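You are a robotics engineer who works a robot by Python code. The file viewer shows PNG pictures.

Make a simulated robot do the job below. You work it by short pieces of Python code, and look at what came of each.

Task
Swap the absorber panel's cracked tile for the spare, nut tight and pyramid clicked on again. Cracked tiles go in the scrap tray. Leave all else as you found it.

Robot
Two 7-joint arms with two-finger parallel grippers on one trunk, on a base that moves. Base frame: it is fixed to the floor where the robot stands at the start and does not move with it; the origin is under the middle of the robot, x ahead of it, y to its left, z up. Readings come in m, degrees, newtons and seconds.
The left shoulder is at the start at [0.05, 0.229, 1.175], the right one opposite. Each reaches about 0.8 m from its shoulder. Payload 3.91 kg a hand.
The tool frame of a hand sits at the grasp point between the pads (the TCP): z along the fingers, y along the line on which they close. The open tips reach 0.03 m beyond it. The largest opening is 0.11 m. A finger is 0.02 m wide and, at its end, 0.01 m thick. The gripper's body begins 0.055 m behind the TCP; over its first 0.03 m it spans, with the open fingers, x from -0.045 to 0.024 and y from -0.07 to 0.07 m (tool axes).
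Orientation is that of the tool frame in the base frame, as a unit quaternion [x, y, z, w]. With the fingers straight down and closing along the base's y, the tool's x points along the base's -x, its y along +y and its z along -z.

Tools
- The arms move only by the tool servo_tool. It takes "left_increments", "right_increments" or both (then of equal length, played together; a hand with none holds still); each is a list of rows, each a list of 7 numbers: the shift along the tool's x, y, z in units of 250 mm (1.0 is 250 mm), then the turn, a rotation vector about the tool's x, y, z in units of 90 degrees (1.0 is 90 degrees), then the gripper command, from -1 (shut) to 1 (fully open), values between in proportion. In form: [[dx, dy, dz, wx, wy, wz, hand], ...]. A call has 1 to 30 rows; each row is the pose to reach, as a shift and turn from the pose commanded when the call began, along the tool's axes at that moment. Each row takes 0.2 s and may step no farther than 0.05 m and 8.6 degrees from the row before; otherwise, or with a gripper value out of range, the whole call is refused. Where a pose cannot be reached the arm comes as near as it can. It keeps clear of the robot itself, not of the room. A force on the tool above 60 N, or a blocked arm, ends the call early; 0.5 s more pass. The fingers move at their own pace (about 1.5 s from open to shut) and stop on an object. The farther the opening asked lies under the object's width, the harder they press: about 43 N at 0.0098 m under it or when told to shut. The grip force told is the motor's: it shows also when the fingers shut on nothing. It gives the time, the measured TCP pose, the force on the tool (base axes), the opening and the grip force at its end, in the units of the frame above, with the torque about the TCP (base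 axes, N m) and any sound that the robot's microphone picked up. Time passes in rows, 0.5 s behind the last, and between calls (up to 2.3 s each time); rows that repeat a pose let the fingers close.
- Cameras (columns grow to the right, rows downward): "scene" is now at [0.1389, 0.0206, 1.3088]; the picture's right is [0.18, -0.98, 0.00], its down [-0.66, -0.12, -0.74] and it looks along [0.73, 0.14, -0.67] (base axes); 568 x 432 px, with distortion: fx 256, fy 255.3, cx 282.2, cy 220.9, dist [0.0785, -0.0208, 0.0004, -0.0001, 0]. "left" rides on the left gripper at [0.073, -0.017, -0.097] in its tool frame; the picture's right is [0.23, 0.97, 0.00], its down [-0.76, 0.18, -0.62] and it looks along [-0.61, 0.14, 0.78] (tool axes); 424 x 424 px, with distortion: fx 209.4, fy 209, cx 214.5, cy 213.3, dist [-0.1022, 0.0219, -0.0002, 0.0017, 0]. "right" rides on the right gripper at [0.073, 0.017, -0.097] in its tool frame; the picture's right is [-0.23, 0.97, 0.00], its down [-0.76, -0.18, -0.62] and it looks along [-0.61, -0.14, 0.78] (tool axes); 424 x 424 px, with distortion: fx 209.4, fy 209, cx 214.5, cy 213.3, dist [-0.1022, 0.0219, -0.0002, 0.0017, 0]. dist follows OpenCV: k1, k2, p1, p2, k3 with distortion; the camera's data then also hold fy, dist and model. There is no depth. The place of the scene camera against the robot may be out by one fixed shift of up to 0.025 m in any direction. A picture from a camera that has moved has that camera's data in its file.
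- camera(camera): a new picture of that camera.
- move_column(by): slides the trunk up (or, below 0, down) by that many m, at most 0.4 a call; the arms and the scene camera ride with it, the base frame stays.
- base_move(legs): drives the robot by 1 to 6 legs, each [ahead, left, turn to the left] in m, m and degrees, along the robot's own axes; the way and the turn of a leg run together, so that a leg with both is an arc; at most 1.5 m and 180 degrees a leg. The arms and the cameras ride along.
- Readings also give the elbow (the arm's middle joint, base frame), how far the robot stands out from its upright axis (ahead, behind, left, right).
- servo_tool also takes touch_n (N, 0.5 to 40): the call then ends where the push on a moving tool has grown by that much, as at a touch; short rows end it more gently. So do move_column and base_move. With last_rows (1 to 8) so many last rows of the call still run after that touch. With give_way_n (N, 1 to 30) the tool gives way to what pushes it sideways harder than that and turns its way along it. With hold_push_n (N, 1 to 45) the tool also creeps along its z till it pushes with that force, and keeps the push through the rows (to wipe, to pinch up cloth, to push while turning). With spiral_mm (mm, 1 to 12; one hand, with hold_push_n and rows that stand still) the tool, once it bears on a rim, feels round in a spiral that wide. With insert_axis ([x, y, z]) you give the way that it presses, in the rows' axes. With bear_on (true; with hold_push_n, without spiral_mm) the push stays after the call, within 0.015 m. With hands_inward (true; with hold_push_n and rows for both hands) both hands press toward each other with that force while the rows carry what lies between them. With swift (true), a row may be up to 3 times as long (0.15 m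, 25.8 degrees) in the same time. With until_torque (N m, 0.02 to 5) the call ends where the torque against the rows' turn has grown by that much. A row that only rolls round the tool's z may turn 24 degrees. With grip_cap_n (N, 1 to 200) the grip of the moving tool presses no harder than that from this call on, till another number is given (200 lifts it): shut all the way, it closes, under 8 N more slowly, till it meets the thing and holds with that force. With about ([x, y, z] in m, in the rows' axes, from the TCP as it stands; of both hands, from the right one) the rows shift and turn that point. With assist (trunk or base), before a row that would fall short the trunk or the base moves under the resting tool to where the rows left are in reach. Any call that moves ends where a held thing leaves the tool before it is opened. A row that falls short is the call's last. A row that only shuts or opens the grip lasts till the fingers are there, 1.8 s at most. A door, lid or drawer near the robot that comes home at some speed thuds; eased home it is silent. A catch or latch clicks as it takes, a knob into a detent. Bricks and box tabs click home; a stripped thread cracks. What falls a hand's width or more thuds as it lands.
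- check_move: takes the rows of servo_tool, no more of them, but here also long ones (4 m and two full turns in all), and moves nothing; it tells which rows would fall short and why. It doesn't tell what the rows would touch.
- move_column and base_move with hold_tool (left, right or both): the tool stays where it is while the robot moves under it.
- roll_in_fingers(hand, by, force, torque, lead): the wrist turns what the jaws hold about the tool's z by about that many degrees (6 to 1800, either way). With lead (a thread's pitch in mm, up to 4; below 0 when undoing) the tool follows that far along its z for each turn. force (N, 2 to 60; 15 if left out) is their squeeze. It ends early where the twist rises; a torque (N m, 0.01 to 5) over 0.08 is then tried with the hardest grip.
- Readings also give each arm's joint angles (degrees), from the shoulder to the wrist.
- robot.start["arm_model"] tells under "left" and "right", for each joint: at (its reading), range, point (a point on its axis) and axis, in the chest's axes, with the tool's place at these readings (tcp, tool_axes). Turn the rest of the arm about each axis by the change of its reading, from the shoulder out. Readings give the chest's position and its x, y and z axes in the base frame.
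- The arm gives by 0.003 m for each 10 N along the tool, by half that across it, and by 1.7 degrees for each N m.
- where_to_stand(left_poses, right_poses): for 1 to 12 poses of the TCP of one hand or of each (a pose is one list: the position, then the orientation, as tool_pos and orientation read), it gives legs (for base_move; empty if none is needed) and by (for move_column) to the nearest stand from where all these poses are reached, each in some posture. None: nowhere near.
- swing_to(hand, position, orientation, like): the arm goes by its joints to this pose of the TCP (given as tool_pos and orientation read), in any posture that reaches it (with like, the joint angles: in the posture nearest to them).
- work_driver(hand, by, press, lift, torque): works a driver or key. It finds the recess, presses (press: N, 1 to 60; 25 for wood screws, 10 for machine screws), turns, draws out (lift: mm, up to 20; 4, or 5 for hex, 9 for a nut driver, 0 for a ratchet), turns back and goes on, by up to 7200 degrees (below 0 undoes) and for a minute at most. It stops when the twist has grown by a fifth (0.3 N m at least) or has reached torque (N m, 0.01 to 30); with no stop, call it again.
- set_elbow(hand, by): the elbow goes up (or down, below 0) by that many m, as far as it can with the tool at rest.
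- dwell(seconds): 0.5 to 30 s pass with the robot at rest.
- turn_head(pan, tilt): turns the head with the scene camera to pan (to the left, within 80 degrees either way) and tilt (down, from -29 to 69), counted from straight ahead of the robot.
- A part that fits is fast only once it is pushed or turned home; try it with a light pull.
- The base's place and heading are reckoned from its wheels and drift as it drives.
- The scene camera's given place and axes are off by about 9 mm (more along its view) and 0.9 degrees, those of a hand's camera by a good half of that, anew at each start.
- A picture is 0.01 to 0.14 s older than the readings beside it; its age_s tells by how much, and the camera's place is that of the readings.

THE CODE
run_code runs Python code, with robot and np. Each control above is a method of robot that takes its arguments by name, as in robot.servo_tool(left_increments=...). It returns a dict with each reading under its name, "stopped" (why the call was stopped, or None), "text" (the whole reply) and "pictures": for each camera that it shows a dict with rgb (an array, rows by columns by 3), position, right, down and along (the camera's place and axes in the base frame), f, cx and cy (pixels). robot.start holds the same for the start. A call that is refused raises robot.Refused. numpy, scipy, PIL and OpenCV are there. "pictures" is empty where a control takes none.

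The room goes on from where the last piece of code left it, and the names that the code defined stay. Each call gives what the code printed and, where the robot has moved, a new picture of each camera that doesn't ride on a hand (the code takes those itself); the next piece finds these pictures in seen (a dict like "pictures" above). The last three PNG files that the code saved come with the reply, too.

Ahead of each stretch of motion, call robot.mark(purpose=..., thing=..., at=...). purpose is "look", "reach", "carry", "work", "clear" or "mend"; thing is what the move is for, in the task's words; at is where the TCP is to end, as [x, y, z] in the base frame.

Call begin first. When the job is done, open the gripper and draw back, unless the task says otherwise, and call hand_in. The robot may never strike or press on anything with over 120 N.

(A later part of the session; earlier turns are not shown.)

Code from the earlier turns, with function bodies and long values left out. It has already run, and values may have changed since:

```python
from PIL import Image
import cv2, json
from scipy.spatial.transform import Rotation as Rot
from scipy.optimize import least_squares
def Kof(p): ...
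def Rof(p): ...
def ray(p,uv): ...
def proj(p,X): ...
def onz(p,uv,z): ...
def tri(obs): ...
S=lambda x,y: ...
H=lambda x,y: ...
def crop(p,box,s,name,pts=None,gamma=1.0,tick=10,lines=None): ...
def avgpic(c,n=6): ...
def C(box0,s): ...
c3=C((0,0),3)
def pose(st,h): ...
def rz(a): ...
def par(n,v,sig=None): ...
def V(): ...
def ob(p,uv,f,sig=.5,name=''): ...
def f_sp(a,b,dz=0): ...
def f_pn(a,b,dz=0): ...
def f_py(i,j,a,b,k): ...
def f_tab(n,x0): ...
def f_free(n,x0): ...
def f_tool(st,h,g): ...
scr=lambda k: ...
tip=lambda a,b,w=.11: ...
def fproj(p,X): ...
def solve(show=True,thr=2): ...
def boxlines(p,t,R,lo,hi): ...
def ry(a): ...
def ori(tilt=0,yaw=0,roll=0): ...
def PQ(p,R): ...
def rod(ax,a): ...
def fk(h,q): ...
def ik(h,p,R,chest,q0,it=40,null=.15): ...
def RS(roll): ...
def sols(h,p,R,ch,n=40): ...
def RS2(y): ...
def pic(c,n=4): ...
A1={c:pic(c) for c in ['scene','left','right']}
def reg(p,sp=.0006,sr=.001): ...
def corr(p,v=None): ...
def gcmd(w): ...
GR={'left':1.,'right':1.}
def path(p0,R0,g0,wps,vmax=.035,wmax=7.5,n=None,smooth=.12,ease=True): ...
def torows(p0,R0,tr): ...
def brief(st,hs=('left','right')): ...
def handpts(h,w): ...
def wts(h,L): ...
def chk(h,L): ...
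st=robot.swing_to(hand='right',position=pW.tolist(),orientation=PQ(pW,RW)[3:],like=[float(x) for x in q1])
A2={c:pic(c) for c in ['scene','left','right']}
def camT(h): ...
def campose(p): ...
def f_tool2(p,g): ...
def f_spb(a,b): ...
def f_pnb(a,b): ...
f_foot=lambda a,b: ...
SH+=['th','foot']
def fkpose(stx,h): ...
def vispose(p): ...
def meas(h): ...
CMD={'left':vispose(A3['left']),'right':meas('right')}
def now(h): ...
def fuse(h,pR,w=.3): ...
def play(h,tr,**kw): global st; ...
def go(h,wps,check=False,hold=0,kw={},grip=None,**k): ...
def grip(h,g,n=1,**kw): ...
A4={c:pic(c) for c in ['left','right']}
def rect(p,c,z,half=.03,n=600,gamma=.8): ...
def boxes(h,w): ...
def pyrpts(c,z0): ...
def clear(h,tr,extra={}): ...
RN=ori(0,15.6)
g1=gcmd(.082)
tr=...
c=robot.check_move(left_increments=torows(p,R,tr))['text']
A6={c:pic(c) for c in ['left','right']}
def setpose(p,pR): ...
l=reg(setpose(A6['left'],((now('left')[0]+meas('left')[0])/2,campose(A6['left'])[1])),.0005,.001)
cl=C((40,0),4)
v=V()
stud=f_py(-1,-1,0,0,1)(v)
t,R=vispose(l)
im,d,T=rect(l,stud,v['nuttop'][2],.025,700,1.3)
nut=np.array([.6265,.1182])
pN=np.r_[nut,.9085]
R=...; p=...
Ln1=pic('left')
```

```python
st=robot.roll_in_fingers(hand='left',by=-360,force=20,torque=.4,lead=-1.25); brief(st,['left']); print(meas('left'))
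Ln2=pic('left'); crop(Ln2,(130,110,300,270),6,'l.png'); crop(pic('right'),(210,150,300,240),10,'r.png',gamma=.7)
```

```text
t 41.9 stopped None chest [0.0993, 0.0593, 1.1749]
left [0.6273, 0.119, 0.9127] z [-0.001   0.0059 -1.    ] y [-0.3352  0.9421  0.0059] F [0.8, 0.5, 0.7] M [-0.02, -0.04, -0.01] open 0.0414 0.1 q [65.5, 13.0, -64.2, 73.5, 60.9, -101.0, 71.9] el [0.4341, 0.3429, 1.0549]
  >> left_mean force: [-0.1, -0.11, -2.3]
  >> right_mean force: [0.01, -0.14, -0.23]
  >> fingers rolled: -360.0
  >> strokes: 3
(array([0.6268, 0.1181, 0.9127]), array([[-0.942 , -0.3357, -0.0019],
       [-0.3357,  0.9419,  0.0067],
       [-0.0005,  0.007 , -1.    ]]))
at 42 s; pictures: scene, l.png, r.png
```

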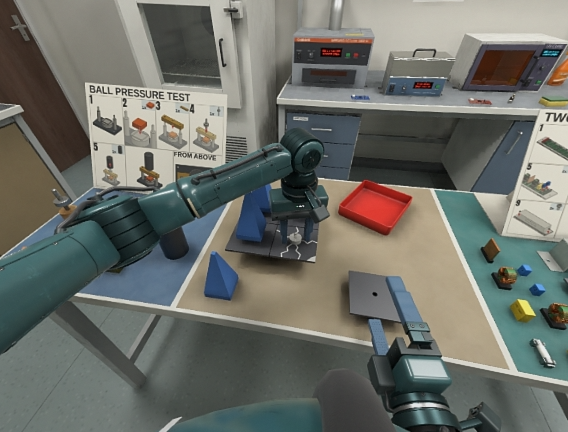

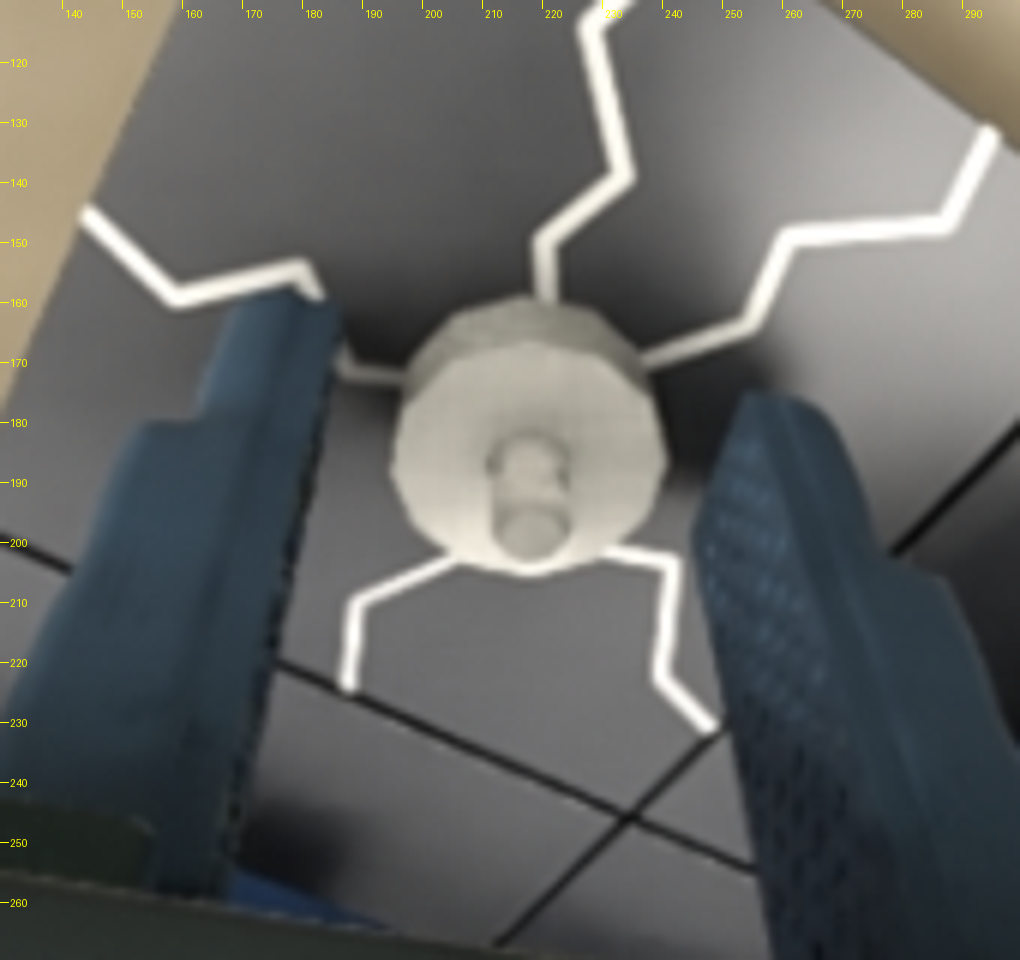

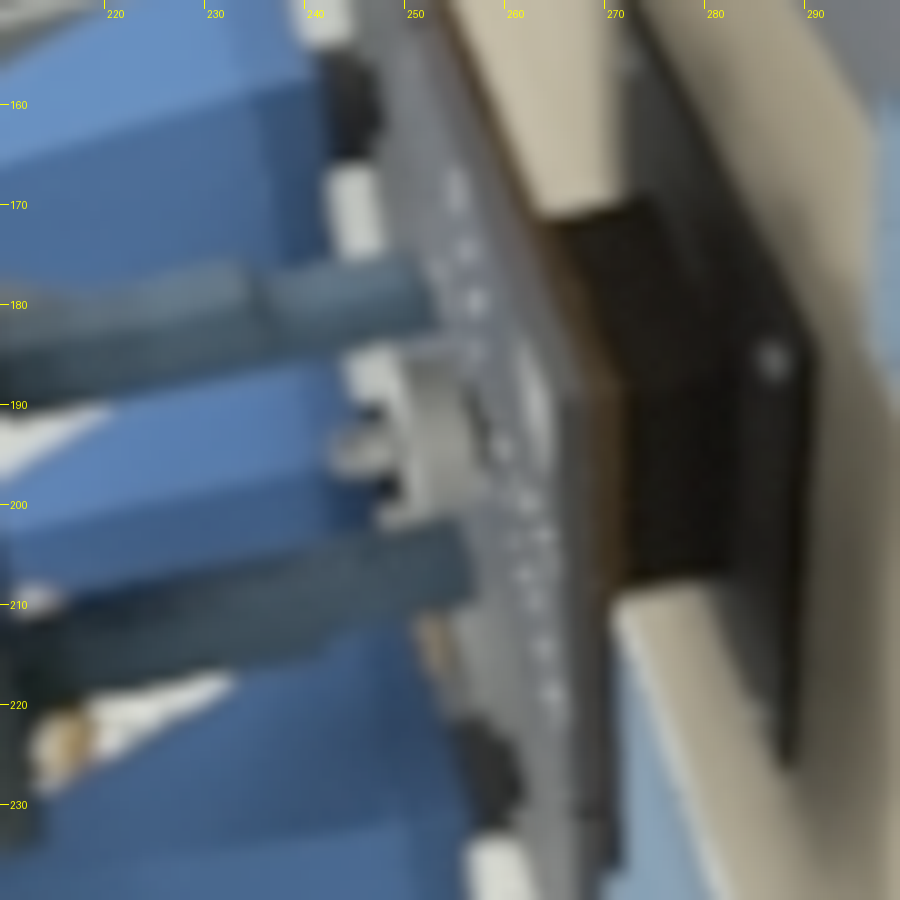

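```python
def gray(p): return cv2.cvtColor(np.clip(p['rgb'],0,255).astype(np.float32),cv2.COLOR_RGB2GRAY)
def locate(p,obs,pR=None,sp=.001,sr=.002):
    # refine a hand picture's pose from known world points
    p=dict(p); p.pop('n',None); t0,R0=pR or campose(p)
    def mk(x): return corr(setpose(p,(t0+x[:3],Rot.from_rotvec(x[3:]).as_matrix()@R0)))
    o=least_squares(lambda x:np.r_[np.concatenate([(fproj(mk(x),X)-uv)/.4 for X,uv in obs]),x[:3]/sp,x[3:]/sr],np.zeros(6),x_scale=.001)
    q=mk(o.x); print('pose',t0+o.x[:3],'rms',np.sqrt(np.mean((o.fun[:-6]*.4)**2)).round(2)); return q,campose(p),p
crk=lambda k:np.r_[V()['cr%d'%k],V()['panel'][2]]
c6=C((130,110),6)
q1,t1,p1=locate(Ln1,[(crk(k),c6(*a)) for k,a in enumerate([(583,40),(624,191),(540,257),(790,252),(954,237),(293,289),(166,324)])])
q2,t2,p2=locate(Ln2,[(crk(k),c6(*a)) for k,a in enumerate([(587,25),(626,177),(543,243),(788,238),(948,224),(299,269),(176,304)])])
print(onz(q1,c6(533,474),.8888),onz(q2,c6(530,458),.8888),onz(q2,c6(530,458),.8900))
ims=[]
for p,z in [(p1,.8888),(p2,.8888)]:
    im,d,T=rect(p,nut,z,.025,700,1.3); d.line([T(nut[0]+.014*np.cos(a),nut[1]+.014*np.sin(a)) for a in np.radians(np.arange(13)*30+4)],fill='lime'); ims.append(np.array(im))
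Image.fromarray(np.hstack(ims)).save('n.png')
rr=pic('right',8)
Image.fromarray(np.hstack([np.array(crop(x,(180,135,275,255),8,None,gamma=.7)) for x in (A6['right'],rr)])).save('r.png')
crop(Ln2,(0,0,424,424),3,'l.png',tick=0)
```

```text
pose [0.6265 0.1182 0.9086] rms 0.31
pose [0.6269 0.1182 0.9122] rms 0.32
[0.6261 0.1185 0.8888] [0.6269 0.1184 0.8888] [0.6263 0.118  0.89  ]
at 42 s; pictures: n.png, r.png, l.png
```

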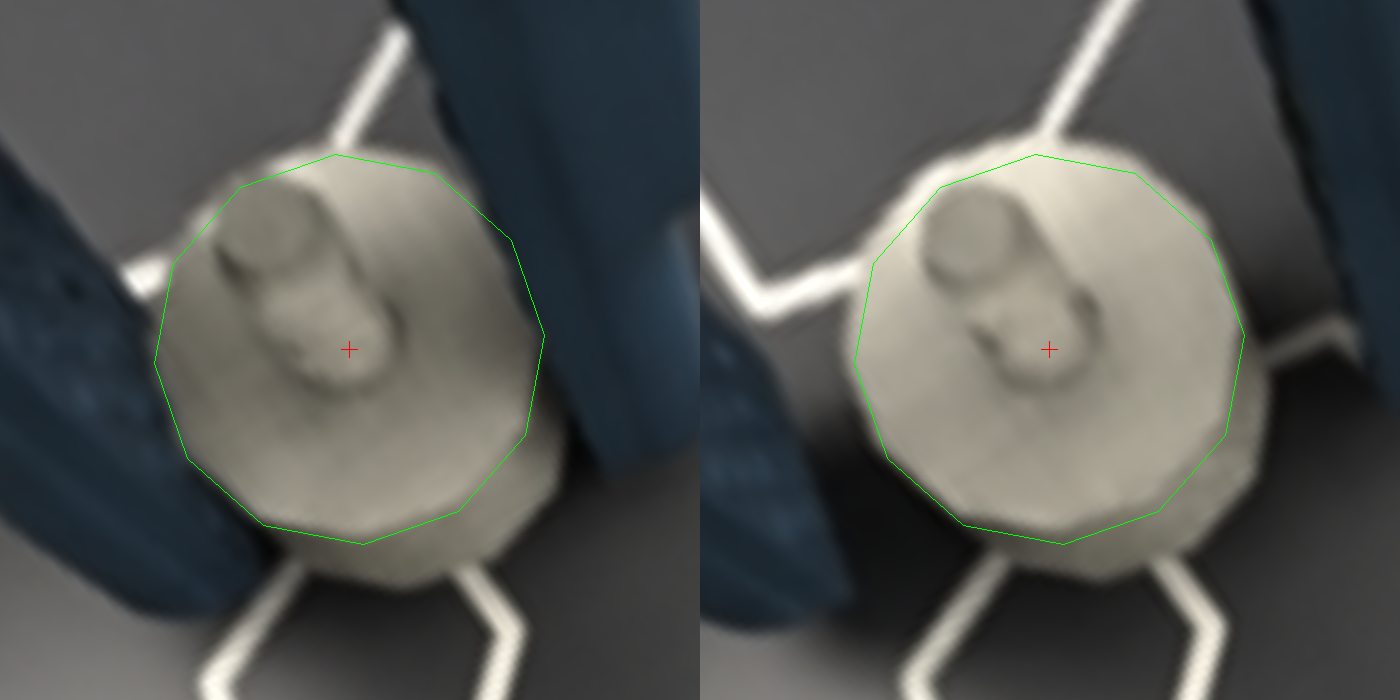

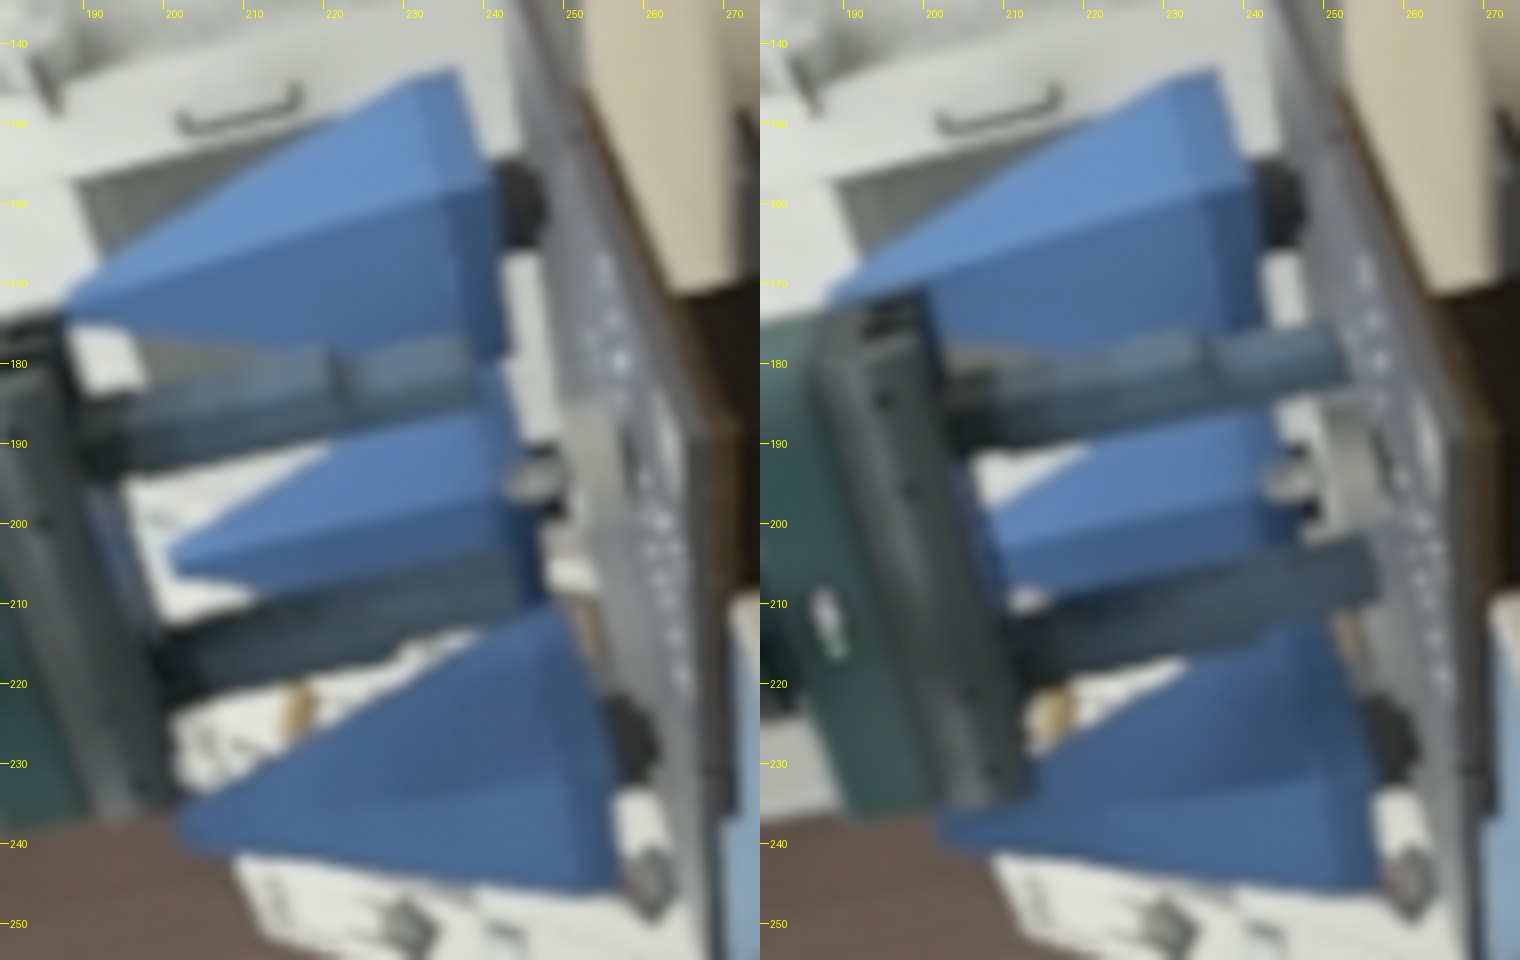

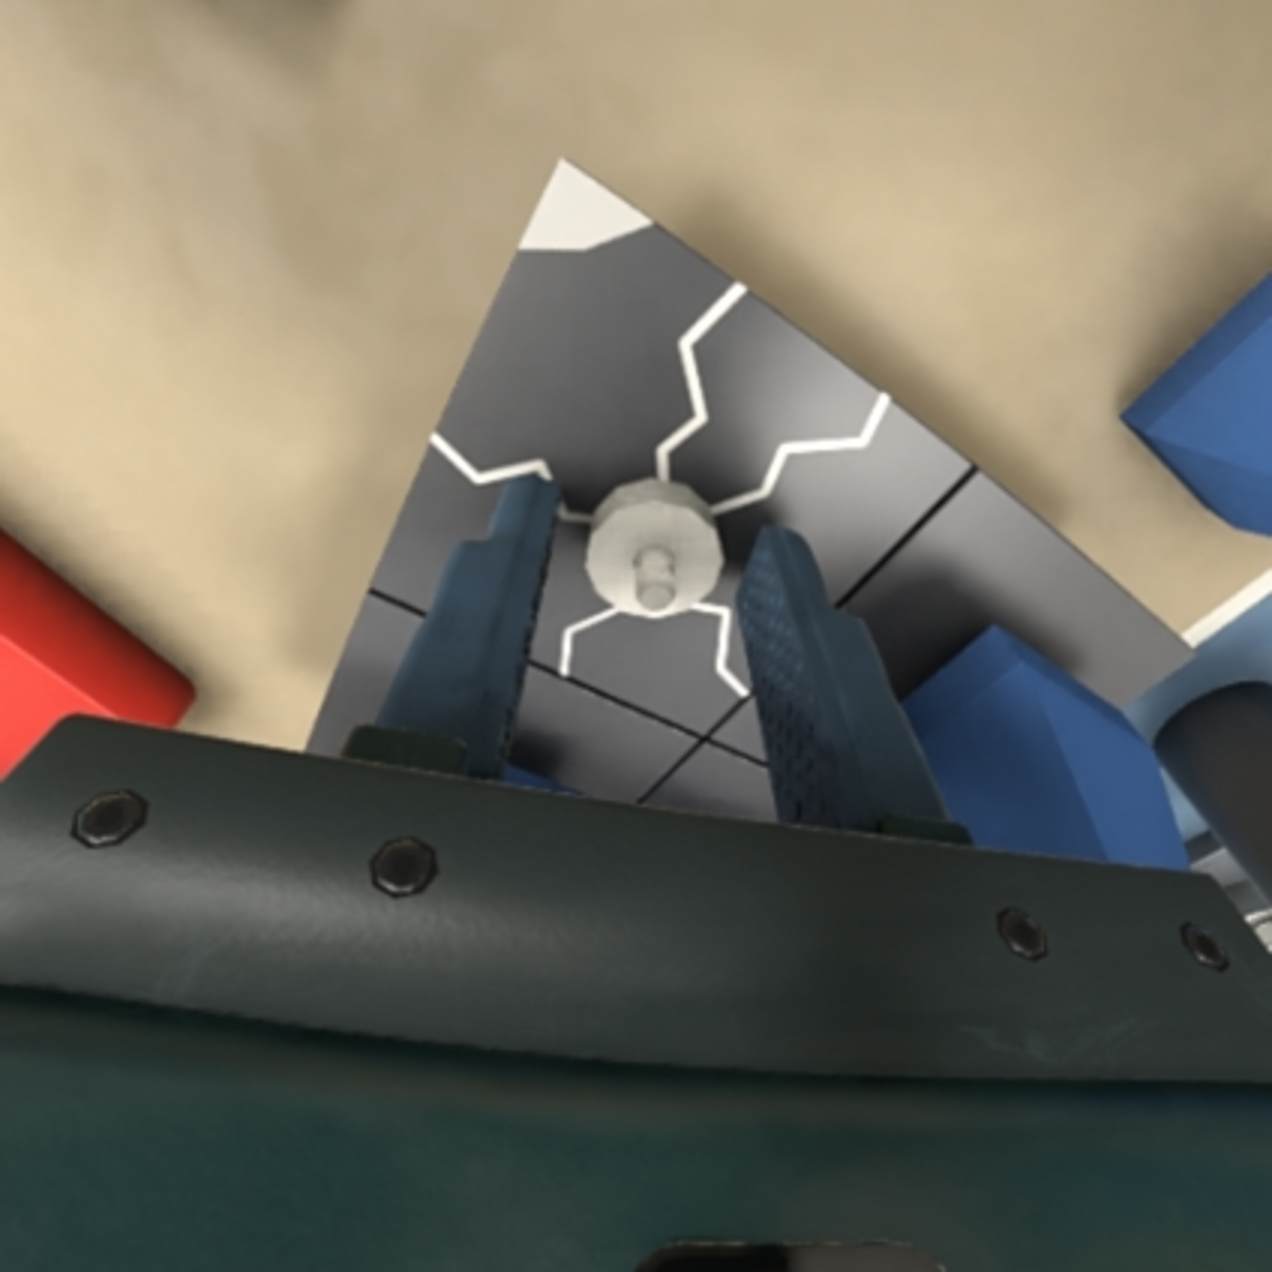

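```python
CMD['left']=t2; GR['left']=gcmd(.0414)
robot.mark(purpose='work',thing='nut',at=[.6265,.1182,.913])
go('left',[([.6263,.1182,.9097],ori(0,19.6),gcmd(.035))],n=2)
st=robot.roll_in_fingers(hand='left',by=-720,force=20,torque=.4,lead=-1.25); brief(st,['left']); print(meas('left'))
Ln3=pic('left'); crop(Ln3,(130,110,300,270),6,'l.png'); crop(pic('right'),(210,150,300,240),10,'r.png',gamma=.7)
```

```text
t 42.6 stopped None chest [0.0992, 0.0594, 1.1748]
left [0.6262, 0.1175, 0.9091] z [ 0.0003 -0.002  -1.    ] y [-0.3352  0.9421 -0.002 ] F [0.1, -0.8, 0.1] M [0.01, 0.01, 0.01] open 0.0354 0.1 q [65.0, 13.3, -64.1, 74.0, 60.8, -100.4, 71.9] el [0.4313, 0.3442, 1.0538]
  >> left joints allow a turn about the tool's z of: [250.0, -110.0]
   meas [0.6258 0.1177 0.9095] cmd [0.6261 0.118  0.9096]
t 73.7 stopped it has come off its thread and is still held chest [0.0994, 0.0599, 1.1771]
left [0.6269, 0.1188, 0.9164] z [ 0.0086 -0.0025 -1.    ] y [-0.3426  0.9395 -0.0053] F [-0.8, -1.0, -0.4] M [-0.03, 0.02, 0.04] open 0.0263 21.0 q [58.4, 9.2, -51.5, 74.5, 48.7, -107.6, 67.7] el [0.4192, 0.324, 1.0283]
  >> fingers rolled: -720.0
  >> strokes: 6
(array([0.6267, 0.1187, 0.9167]), array([[-0.9387, -0.3445,  0.0092],
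       [-0.3445,  0.9388, -0.0017],
       [-0.0081, -0.0048, -1.    ]]))
at 74 s; pictures: scene, l.png, r.png
```

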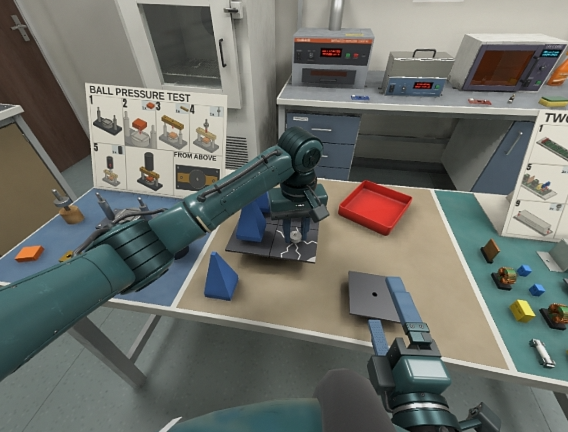

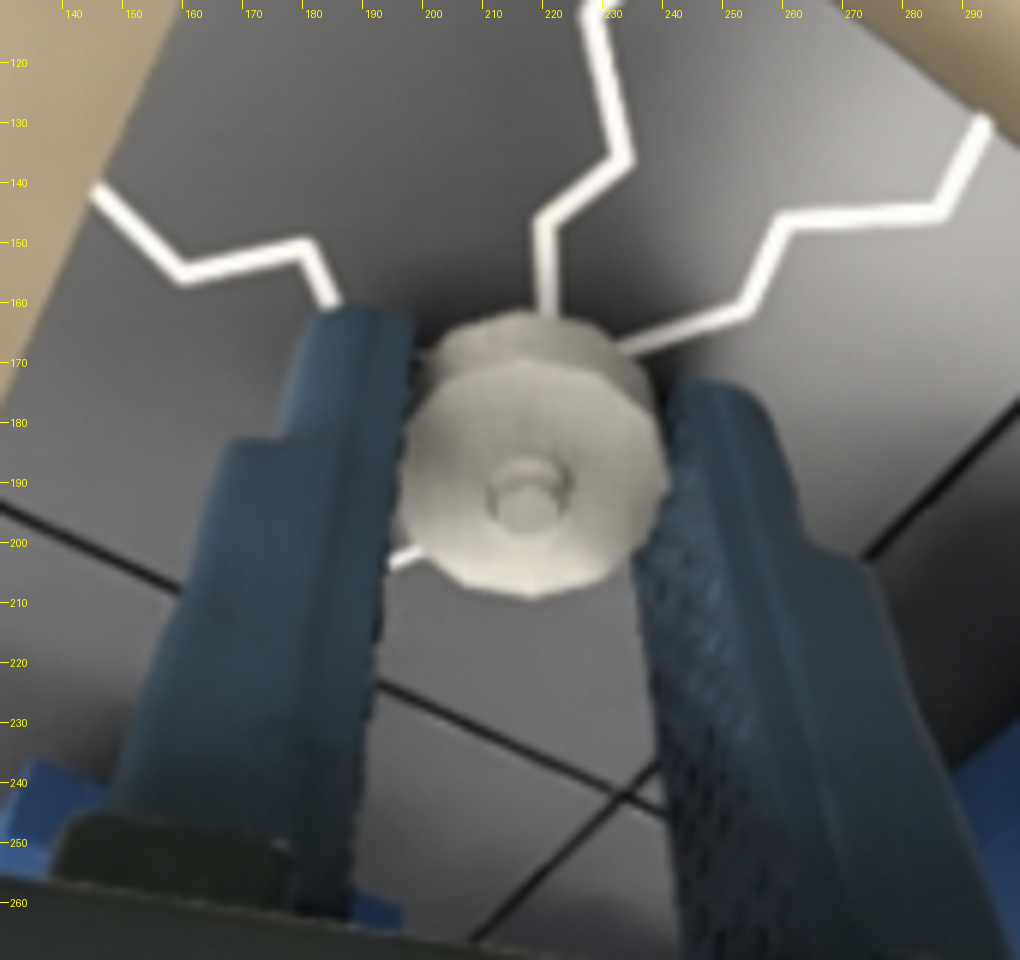

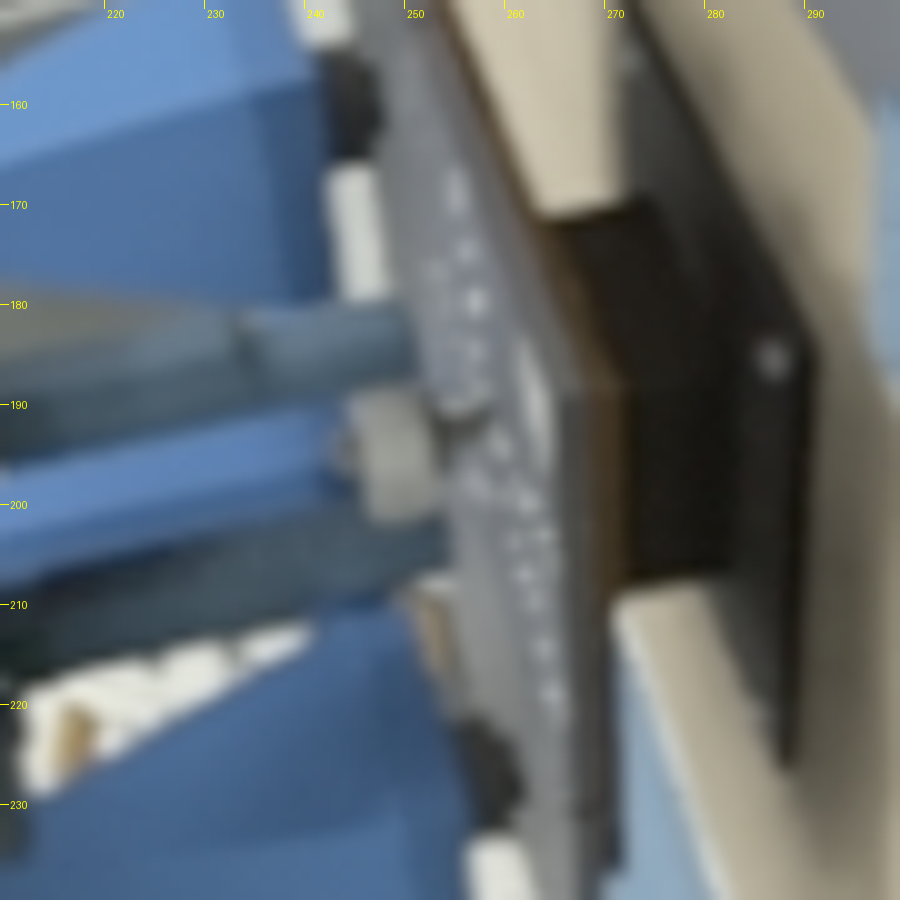

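```python
q3,t3,p3=locate(Ln3,[(crk(k),c6(*a)) for k,a in enumerate([(589,10),(626,160),(544,222),(785,221),(942,211),(306,246),(184,277)])],meas('left'))
nutoff=t3; print(nutoff,'stud top',[onz(q3,c6(527,506),z) for z in (.902,.904)],'nut',onz(q3,c6(532,477),t3[0][2]-.0198))
CMD['left']=t3; GR['left']=-1; p,R=t3
tr=[(p+[0,0,d],R,-1) for d in [.002,.006,.012,.02,.03,.045,.065,.082,.092,.095]]
c=robot.check_move(left_increments=torows(p,R,tr))['text']; print(c)
if c.startswith('every'):
    robot.mark(purpose='carry',thing='nut',at=tr[-1][0].tolist())
    play('left',tr,grip_cap_n=20)
A7={c:pic(c) for c in ['left','right']}
crop(A7['left'],(100,20,350,260),6,'l.png'); crop(A7['right'],(210,150,300,240),10,'r.png',gamma=.7)
```

```text
pose [0.6271 0.1189 0.9161] rms 0.31
(array([0.6271, 0.1189, 0.9161]), array([[-0.9391, -0.3436,  0.0093],
       [-0.3437,  0.9391, -0.0016],
       [-0.0082, -0.0047, -1.    ]])) stud top [array([0.6272, 0.1184, 0.902 ]), array([0.6261, 0.1177, 0.904 ])] nut [0.6272 0.1191 0.8963]
every row is in reach
t 76.0 stopped None chest [0.0995, 0.0598, 1.1767]
left [0.6276, 0.1177, 1.0124] z [ 0.0082 -0.0006 -1.    ] y [-0.3426  0.9395 -0.0034] F [0.2, 0.5, -0.5] M [0.0, 0.0, 0.02] open 0.0263 20.8 q [79.6, 15.1, -68.7, 75.8, 74.8, -104.8, 76.9] el [0.4481, 0.3517, 1.1294]
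  >> left joints allow a turn about the tool's z of: [250.0, -100.0]
   meas [0.627  0.1179 1.0121] cmd [0.627  0.1186 1.0114]
at 76 s; pictures: scene, l.png, r.png
```

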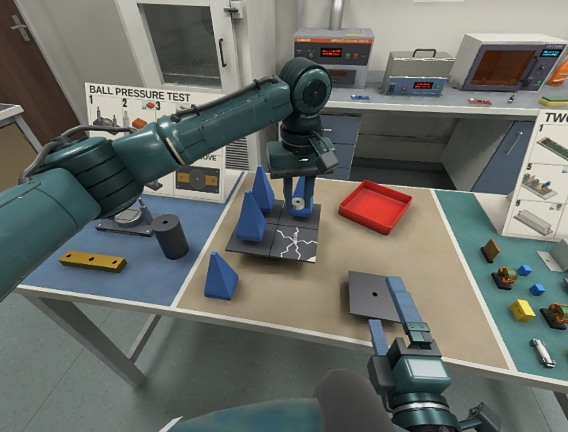

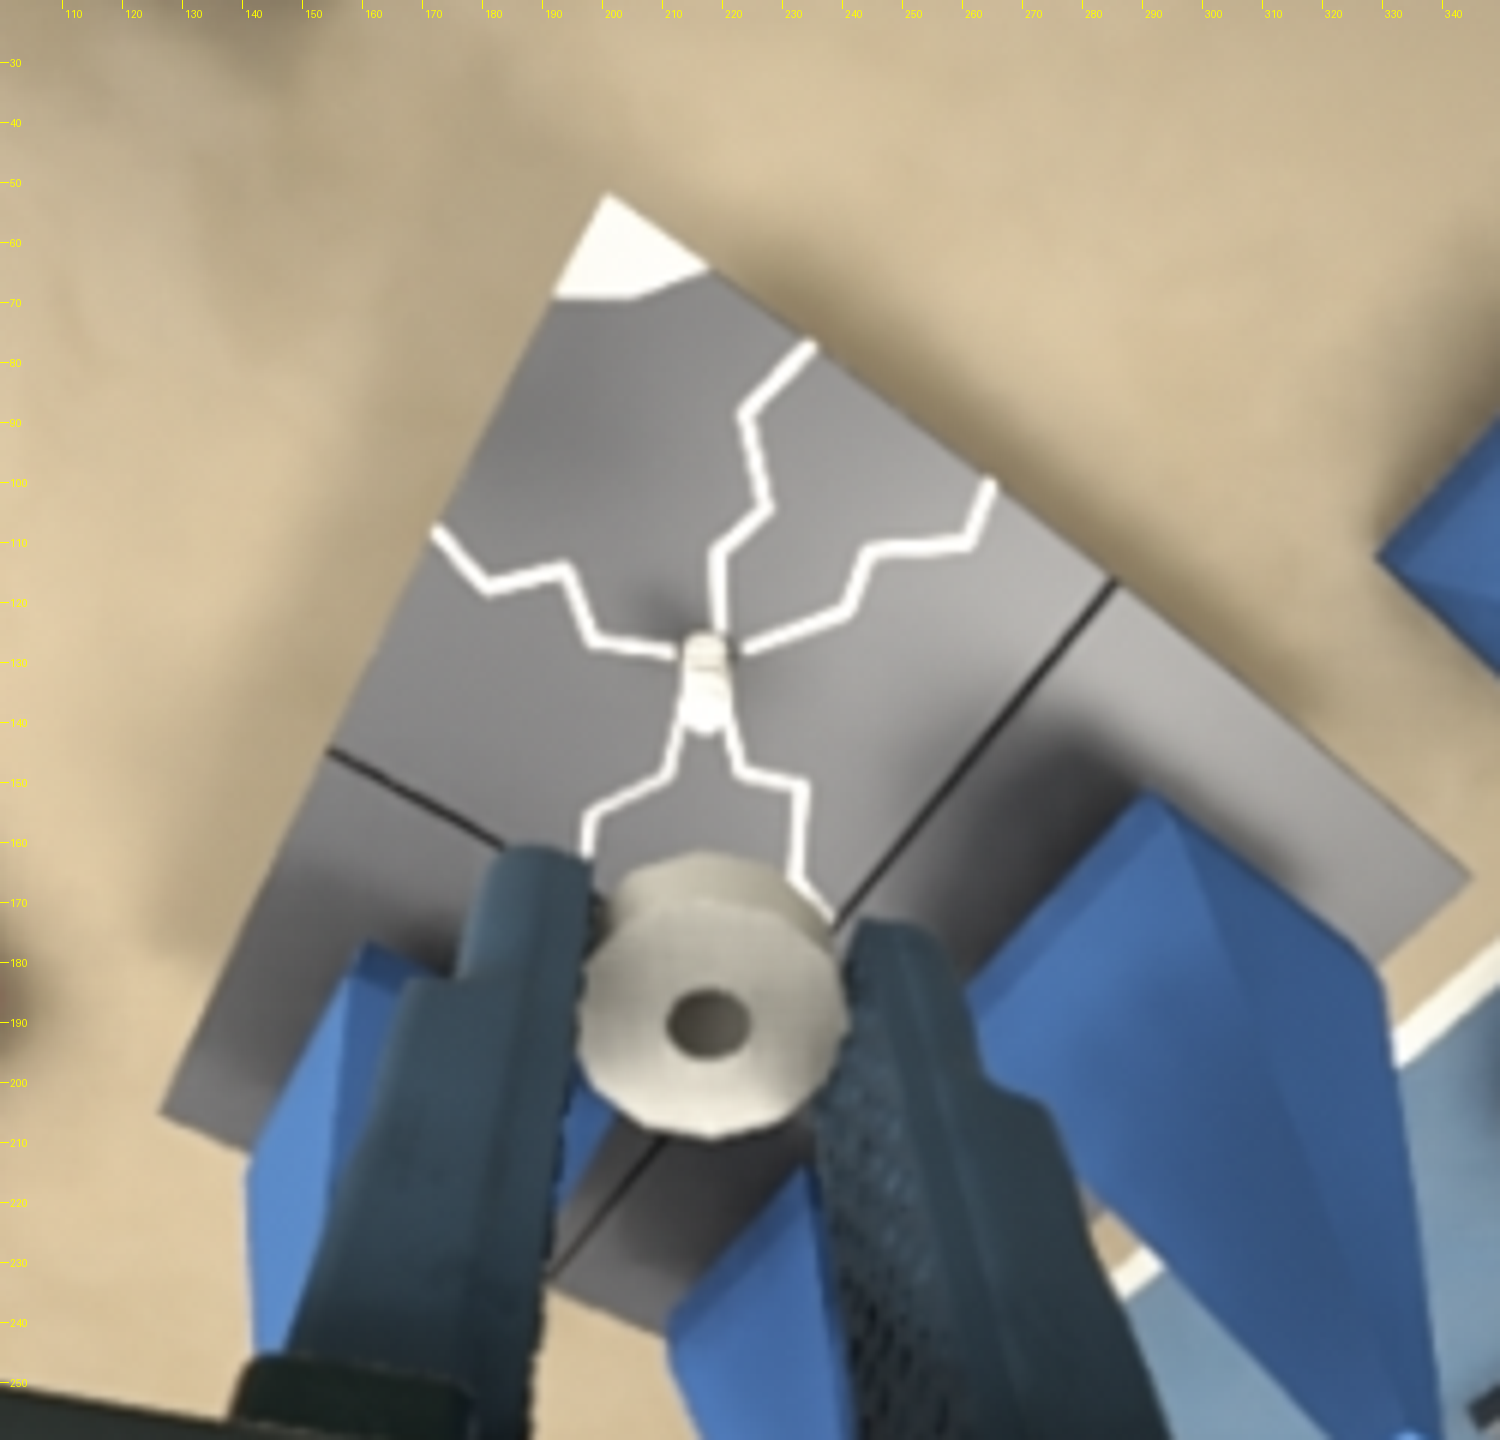

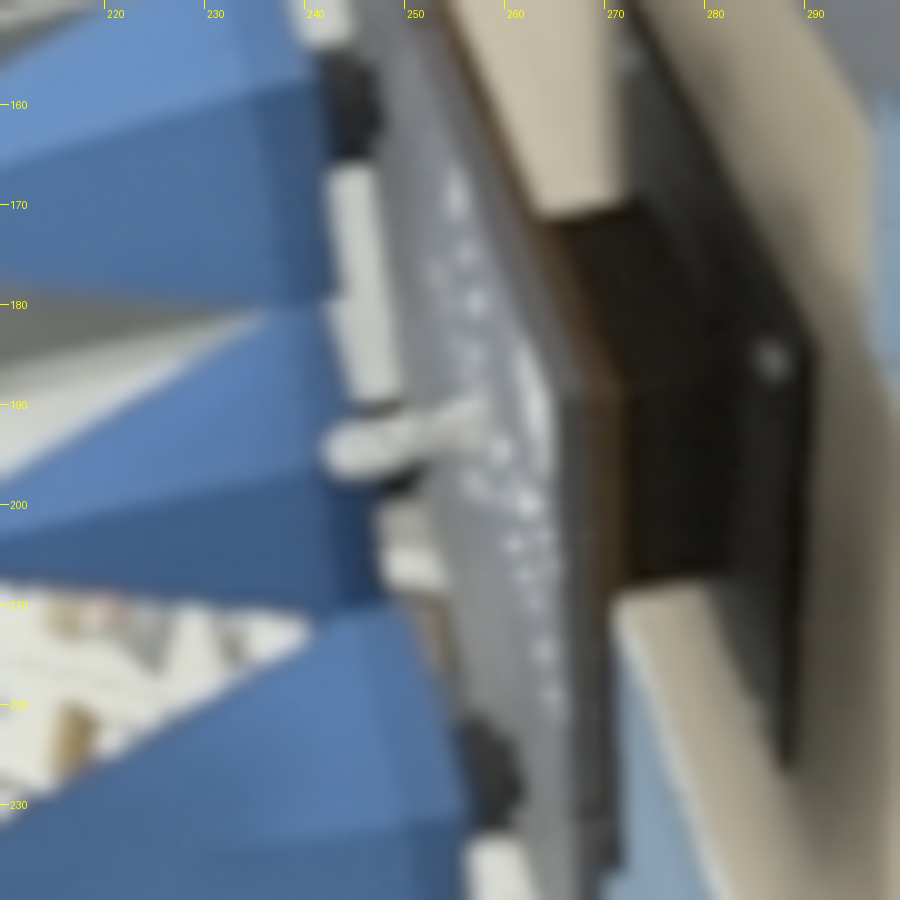

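```python
st7=st
def intool(p,uv,ax,val):
    t,R=campose(p); o,d=ray(corr({k:x for k,x in p.items() if k!='n'}),uv); o=R.T@(o-t); d=R.T@d; return o+d*(val-o[ax])/d[ax]
print('body corners',[intool(A2['left'],c3(*uv),2,-.055) for uv in [(68,712),(1215,875)]],[intool(A2['right'],c3(*uv),2,-.055) for uv in [(1143,717),(203,855)]],[intool(A2['right'],c3(*uv),0,.024) for uv in [(1268,885),(130,1002)]])
RH=ori(90,10,-90); PH=-.0584*np.array([np.cos(np.radians(10)),np.sin(np.radians(10)),0])
def handfor(c,yaw,tilt,RH=RH,PH=PH):
    Rt=rz(yaw)@ry(tilt); return np.array(c)+Rt@PH,Rt@RH
pT,RT=handfor([.6265,.1182,.8758],.65,3.5); print(pT,(pT+handpts('right',.028)@RT.T)[:,2].min())
CMD['right']=meas('right'); pre=pT+[-.042,-.008,.006]
W=[([.475,.06,.915],RT,gcmd(.04)),(pre,RT,gcmd(.028))]
tr=go('right',W,check=True,vmax=.025,smooth=.4); clear('right',tr)
print(chk('right',[(pre,RT),(pT,RT),(pT+[0,0,.045],RT)]))
```

```text
body corners [array([ 0.0221, -0.0555, -0.055 ]), array([ 0.0218,  0.0566, -0.055 ])] [array([ 0.0218,  0.0561, -0.055 ]), array([ 0.0212, -0.0579, -0.055 ])] [array([ 0.024 ,  0.0537, -0.0753]), array([ 0.024 , -0.0529, -0.0753])]
[0.5692 0.1074 0.8793] 0.8254590222089567
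10 every row is in reach
{'NL': (0.0877, 9, 'f-'), 'FR': (0.1408, 9, 'f-'), 'FL': (0.1633, 9, 'f-'), 'park': (0.1075, 9, 'con')}
every row is in reach
at 76 s; pictures: scene
```

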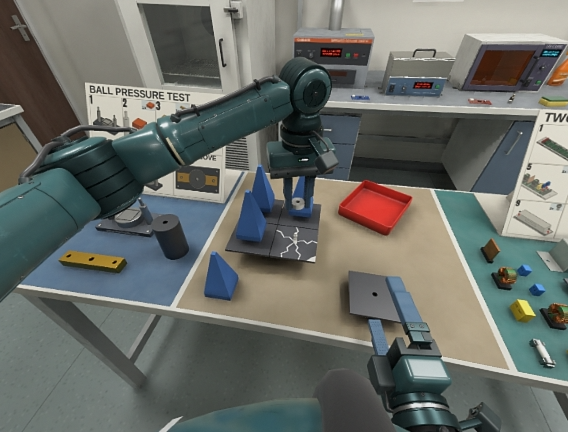

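```python
W=[([.465,.06,.928],RT,gcmd(.028)),(pre,RT,gcmd(.028))]
robot.mark(purpose='reach',thing='cracked tile',at=pre.tolist())
go('right',W,vmax=.025,smooth=.4)
A8={c:pic(c) for c in ['left','right']}; st8=st
crop(A8['left'],(100,0,350,240),5,'l.png'); crop(A8['right'],(100,40,340,280),6,'r.png',gamma=.7)
```

```text
t 78.3 stopped None chest [0.0995, 0.0598, 1.177]
right [0.5277, 0.0991, 0.8854] z [ 0.982   0.1803 -0.0563] y [-0.0572 -0.0002 -0.9984] F [0.6, -1.0, -1.0] M [0.01, 0.08, -0.03] open 0.0274 0.1 q [12.4, 11.2, -66.5, 102.8, -65.7, -58.5, -10.0] el [0.2247, -0.2112, 0.8774]
  >> right joints allow a turn about the tool's z of: [50.0, -230.0]
   meas [0.5273 0.0988 0.8855] cmd [0.5272 0.0994 0.8853]
at 78 s; pictures: scene, l.png, r.png
```

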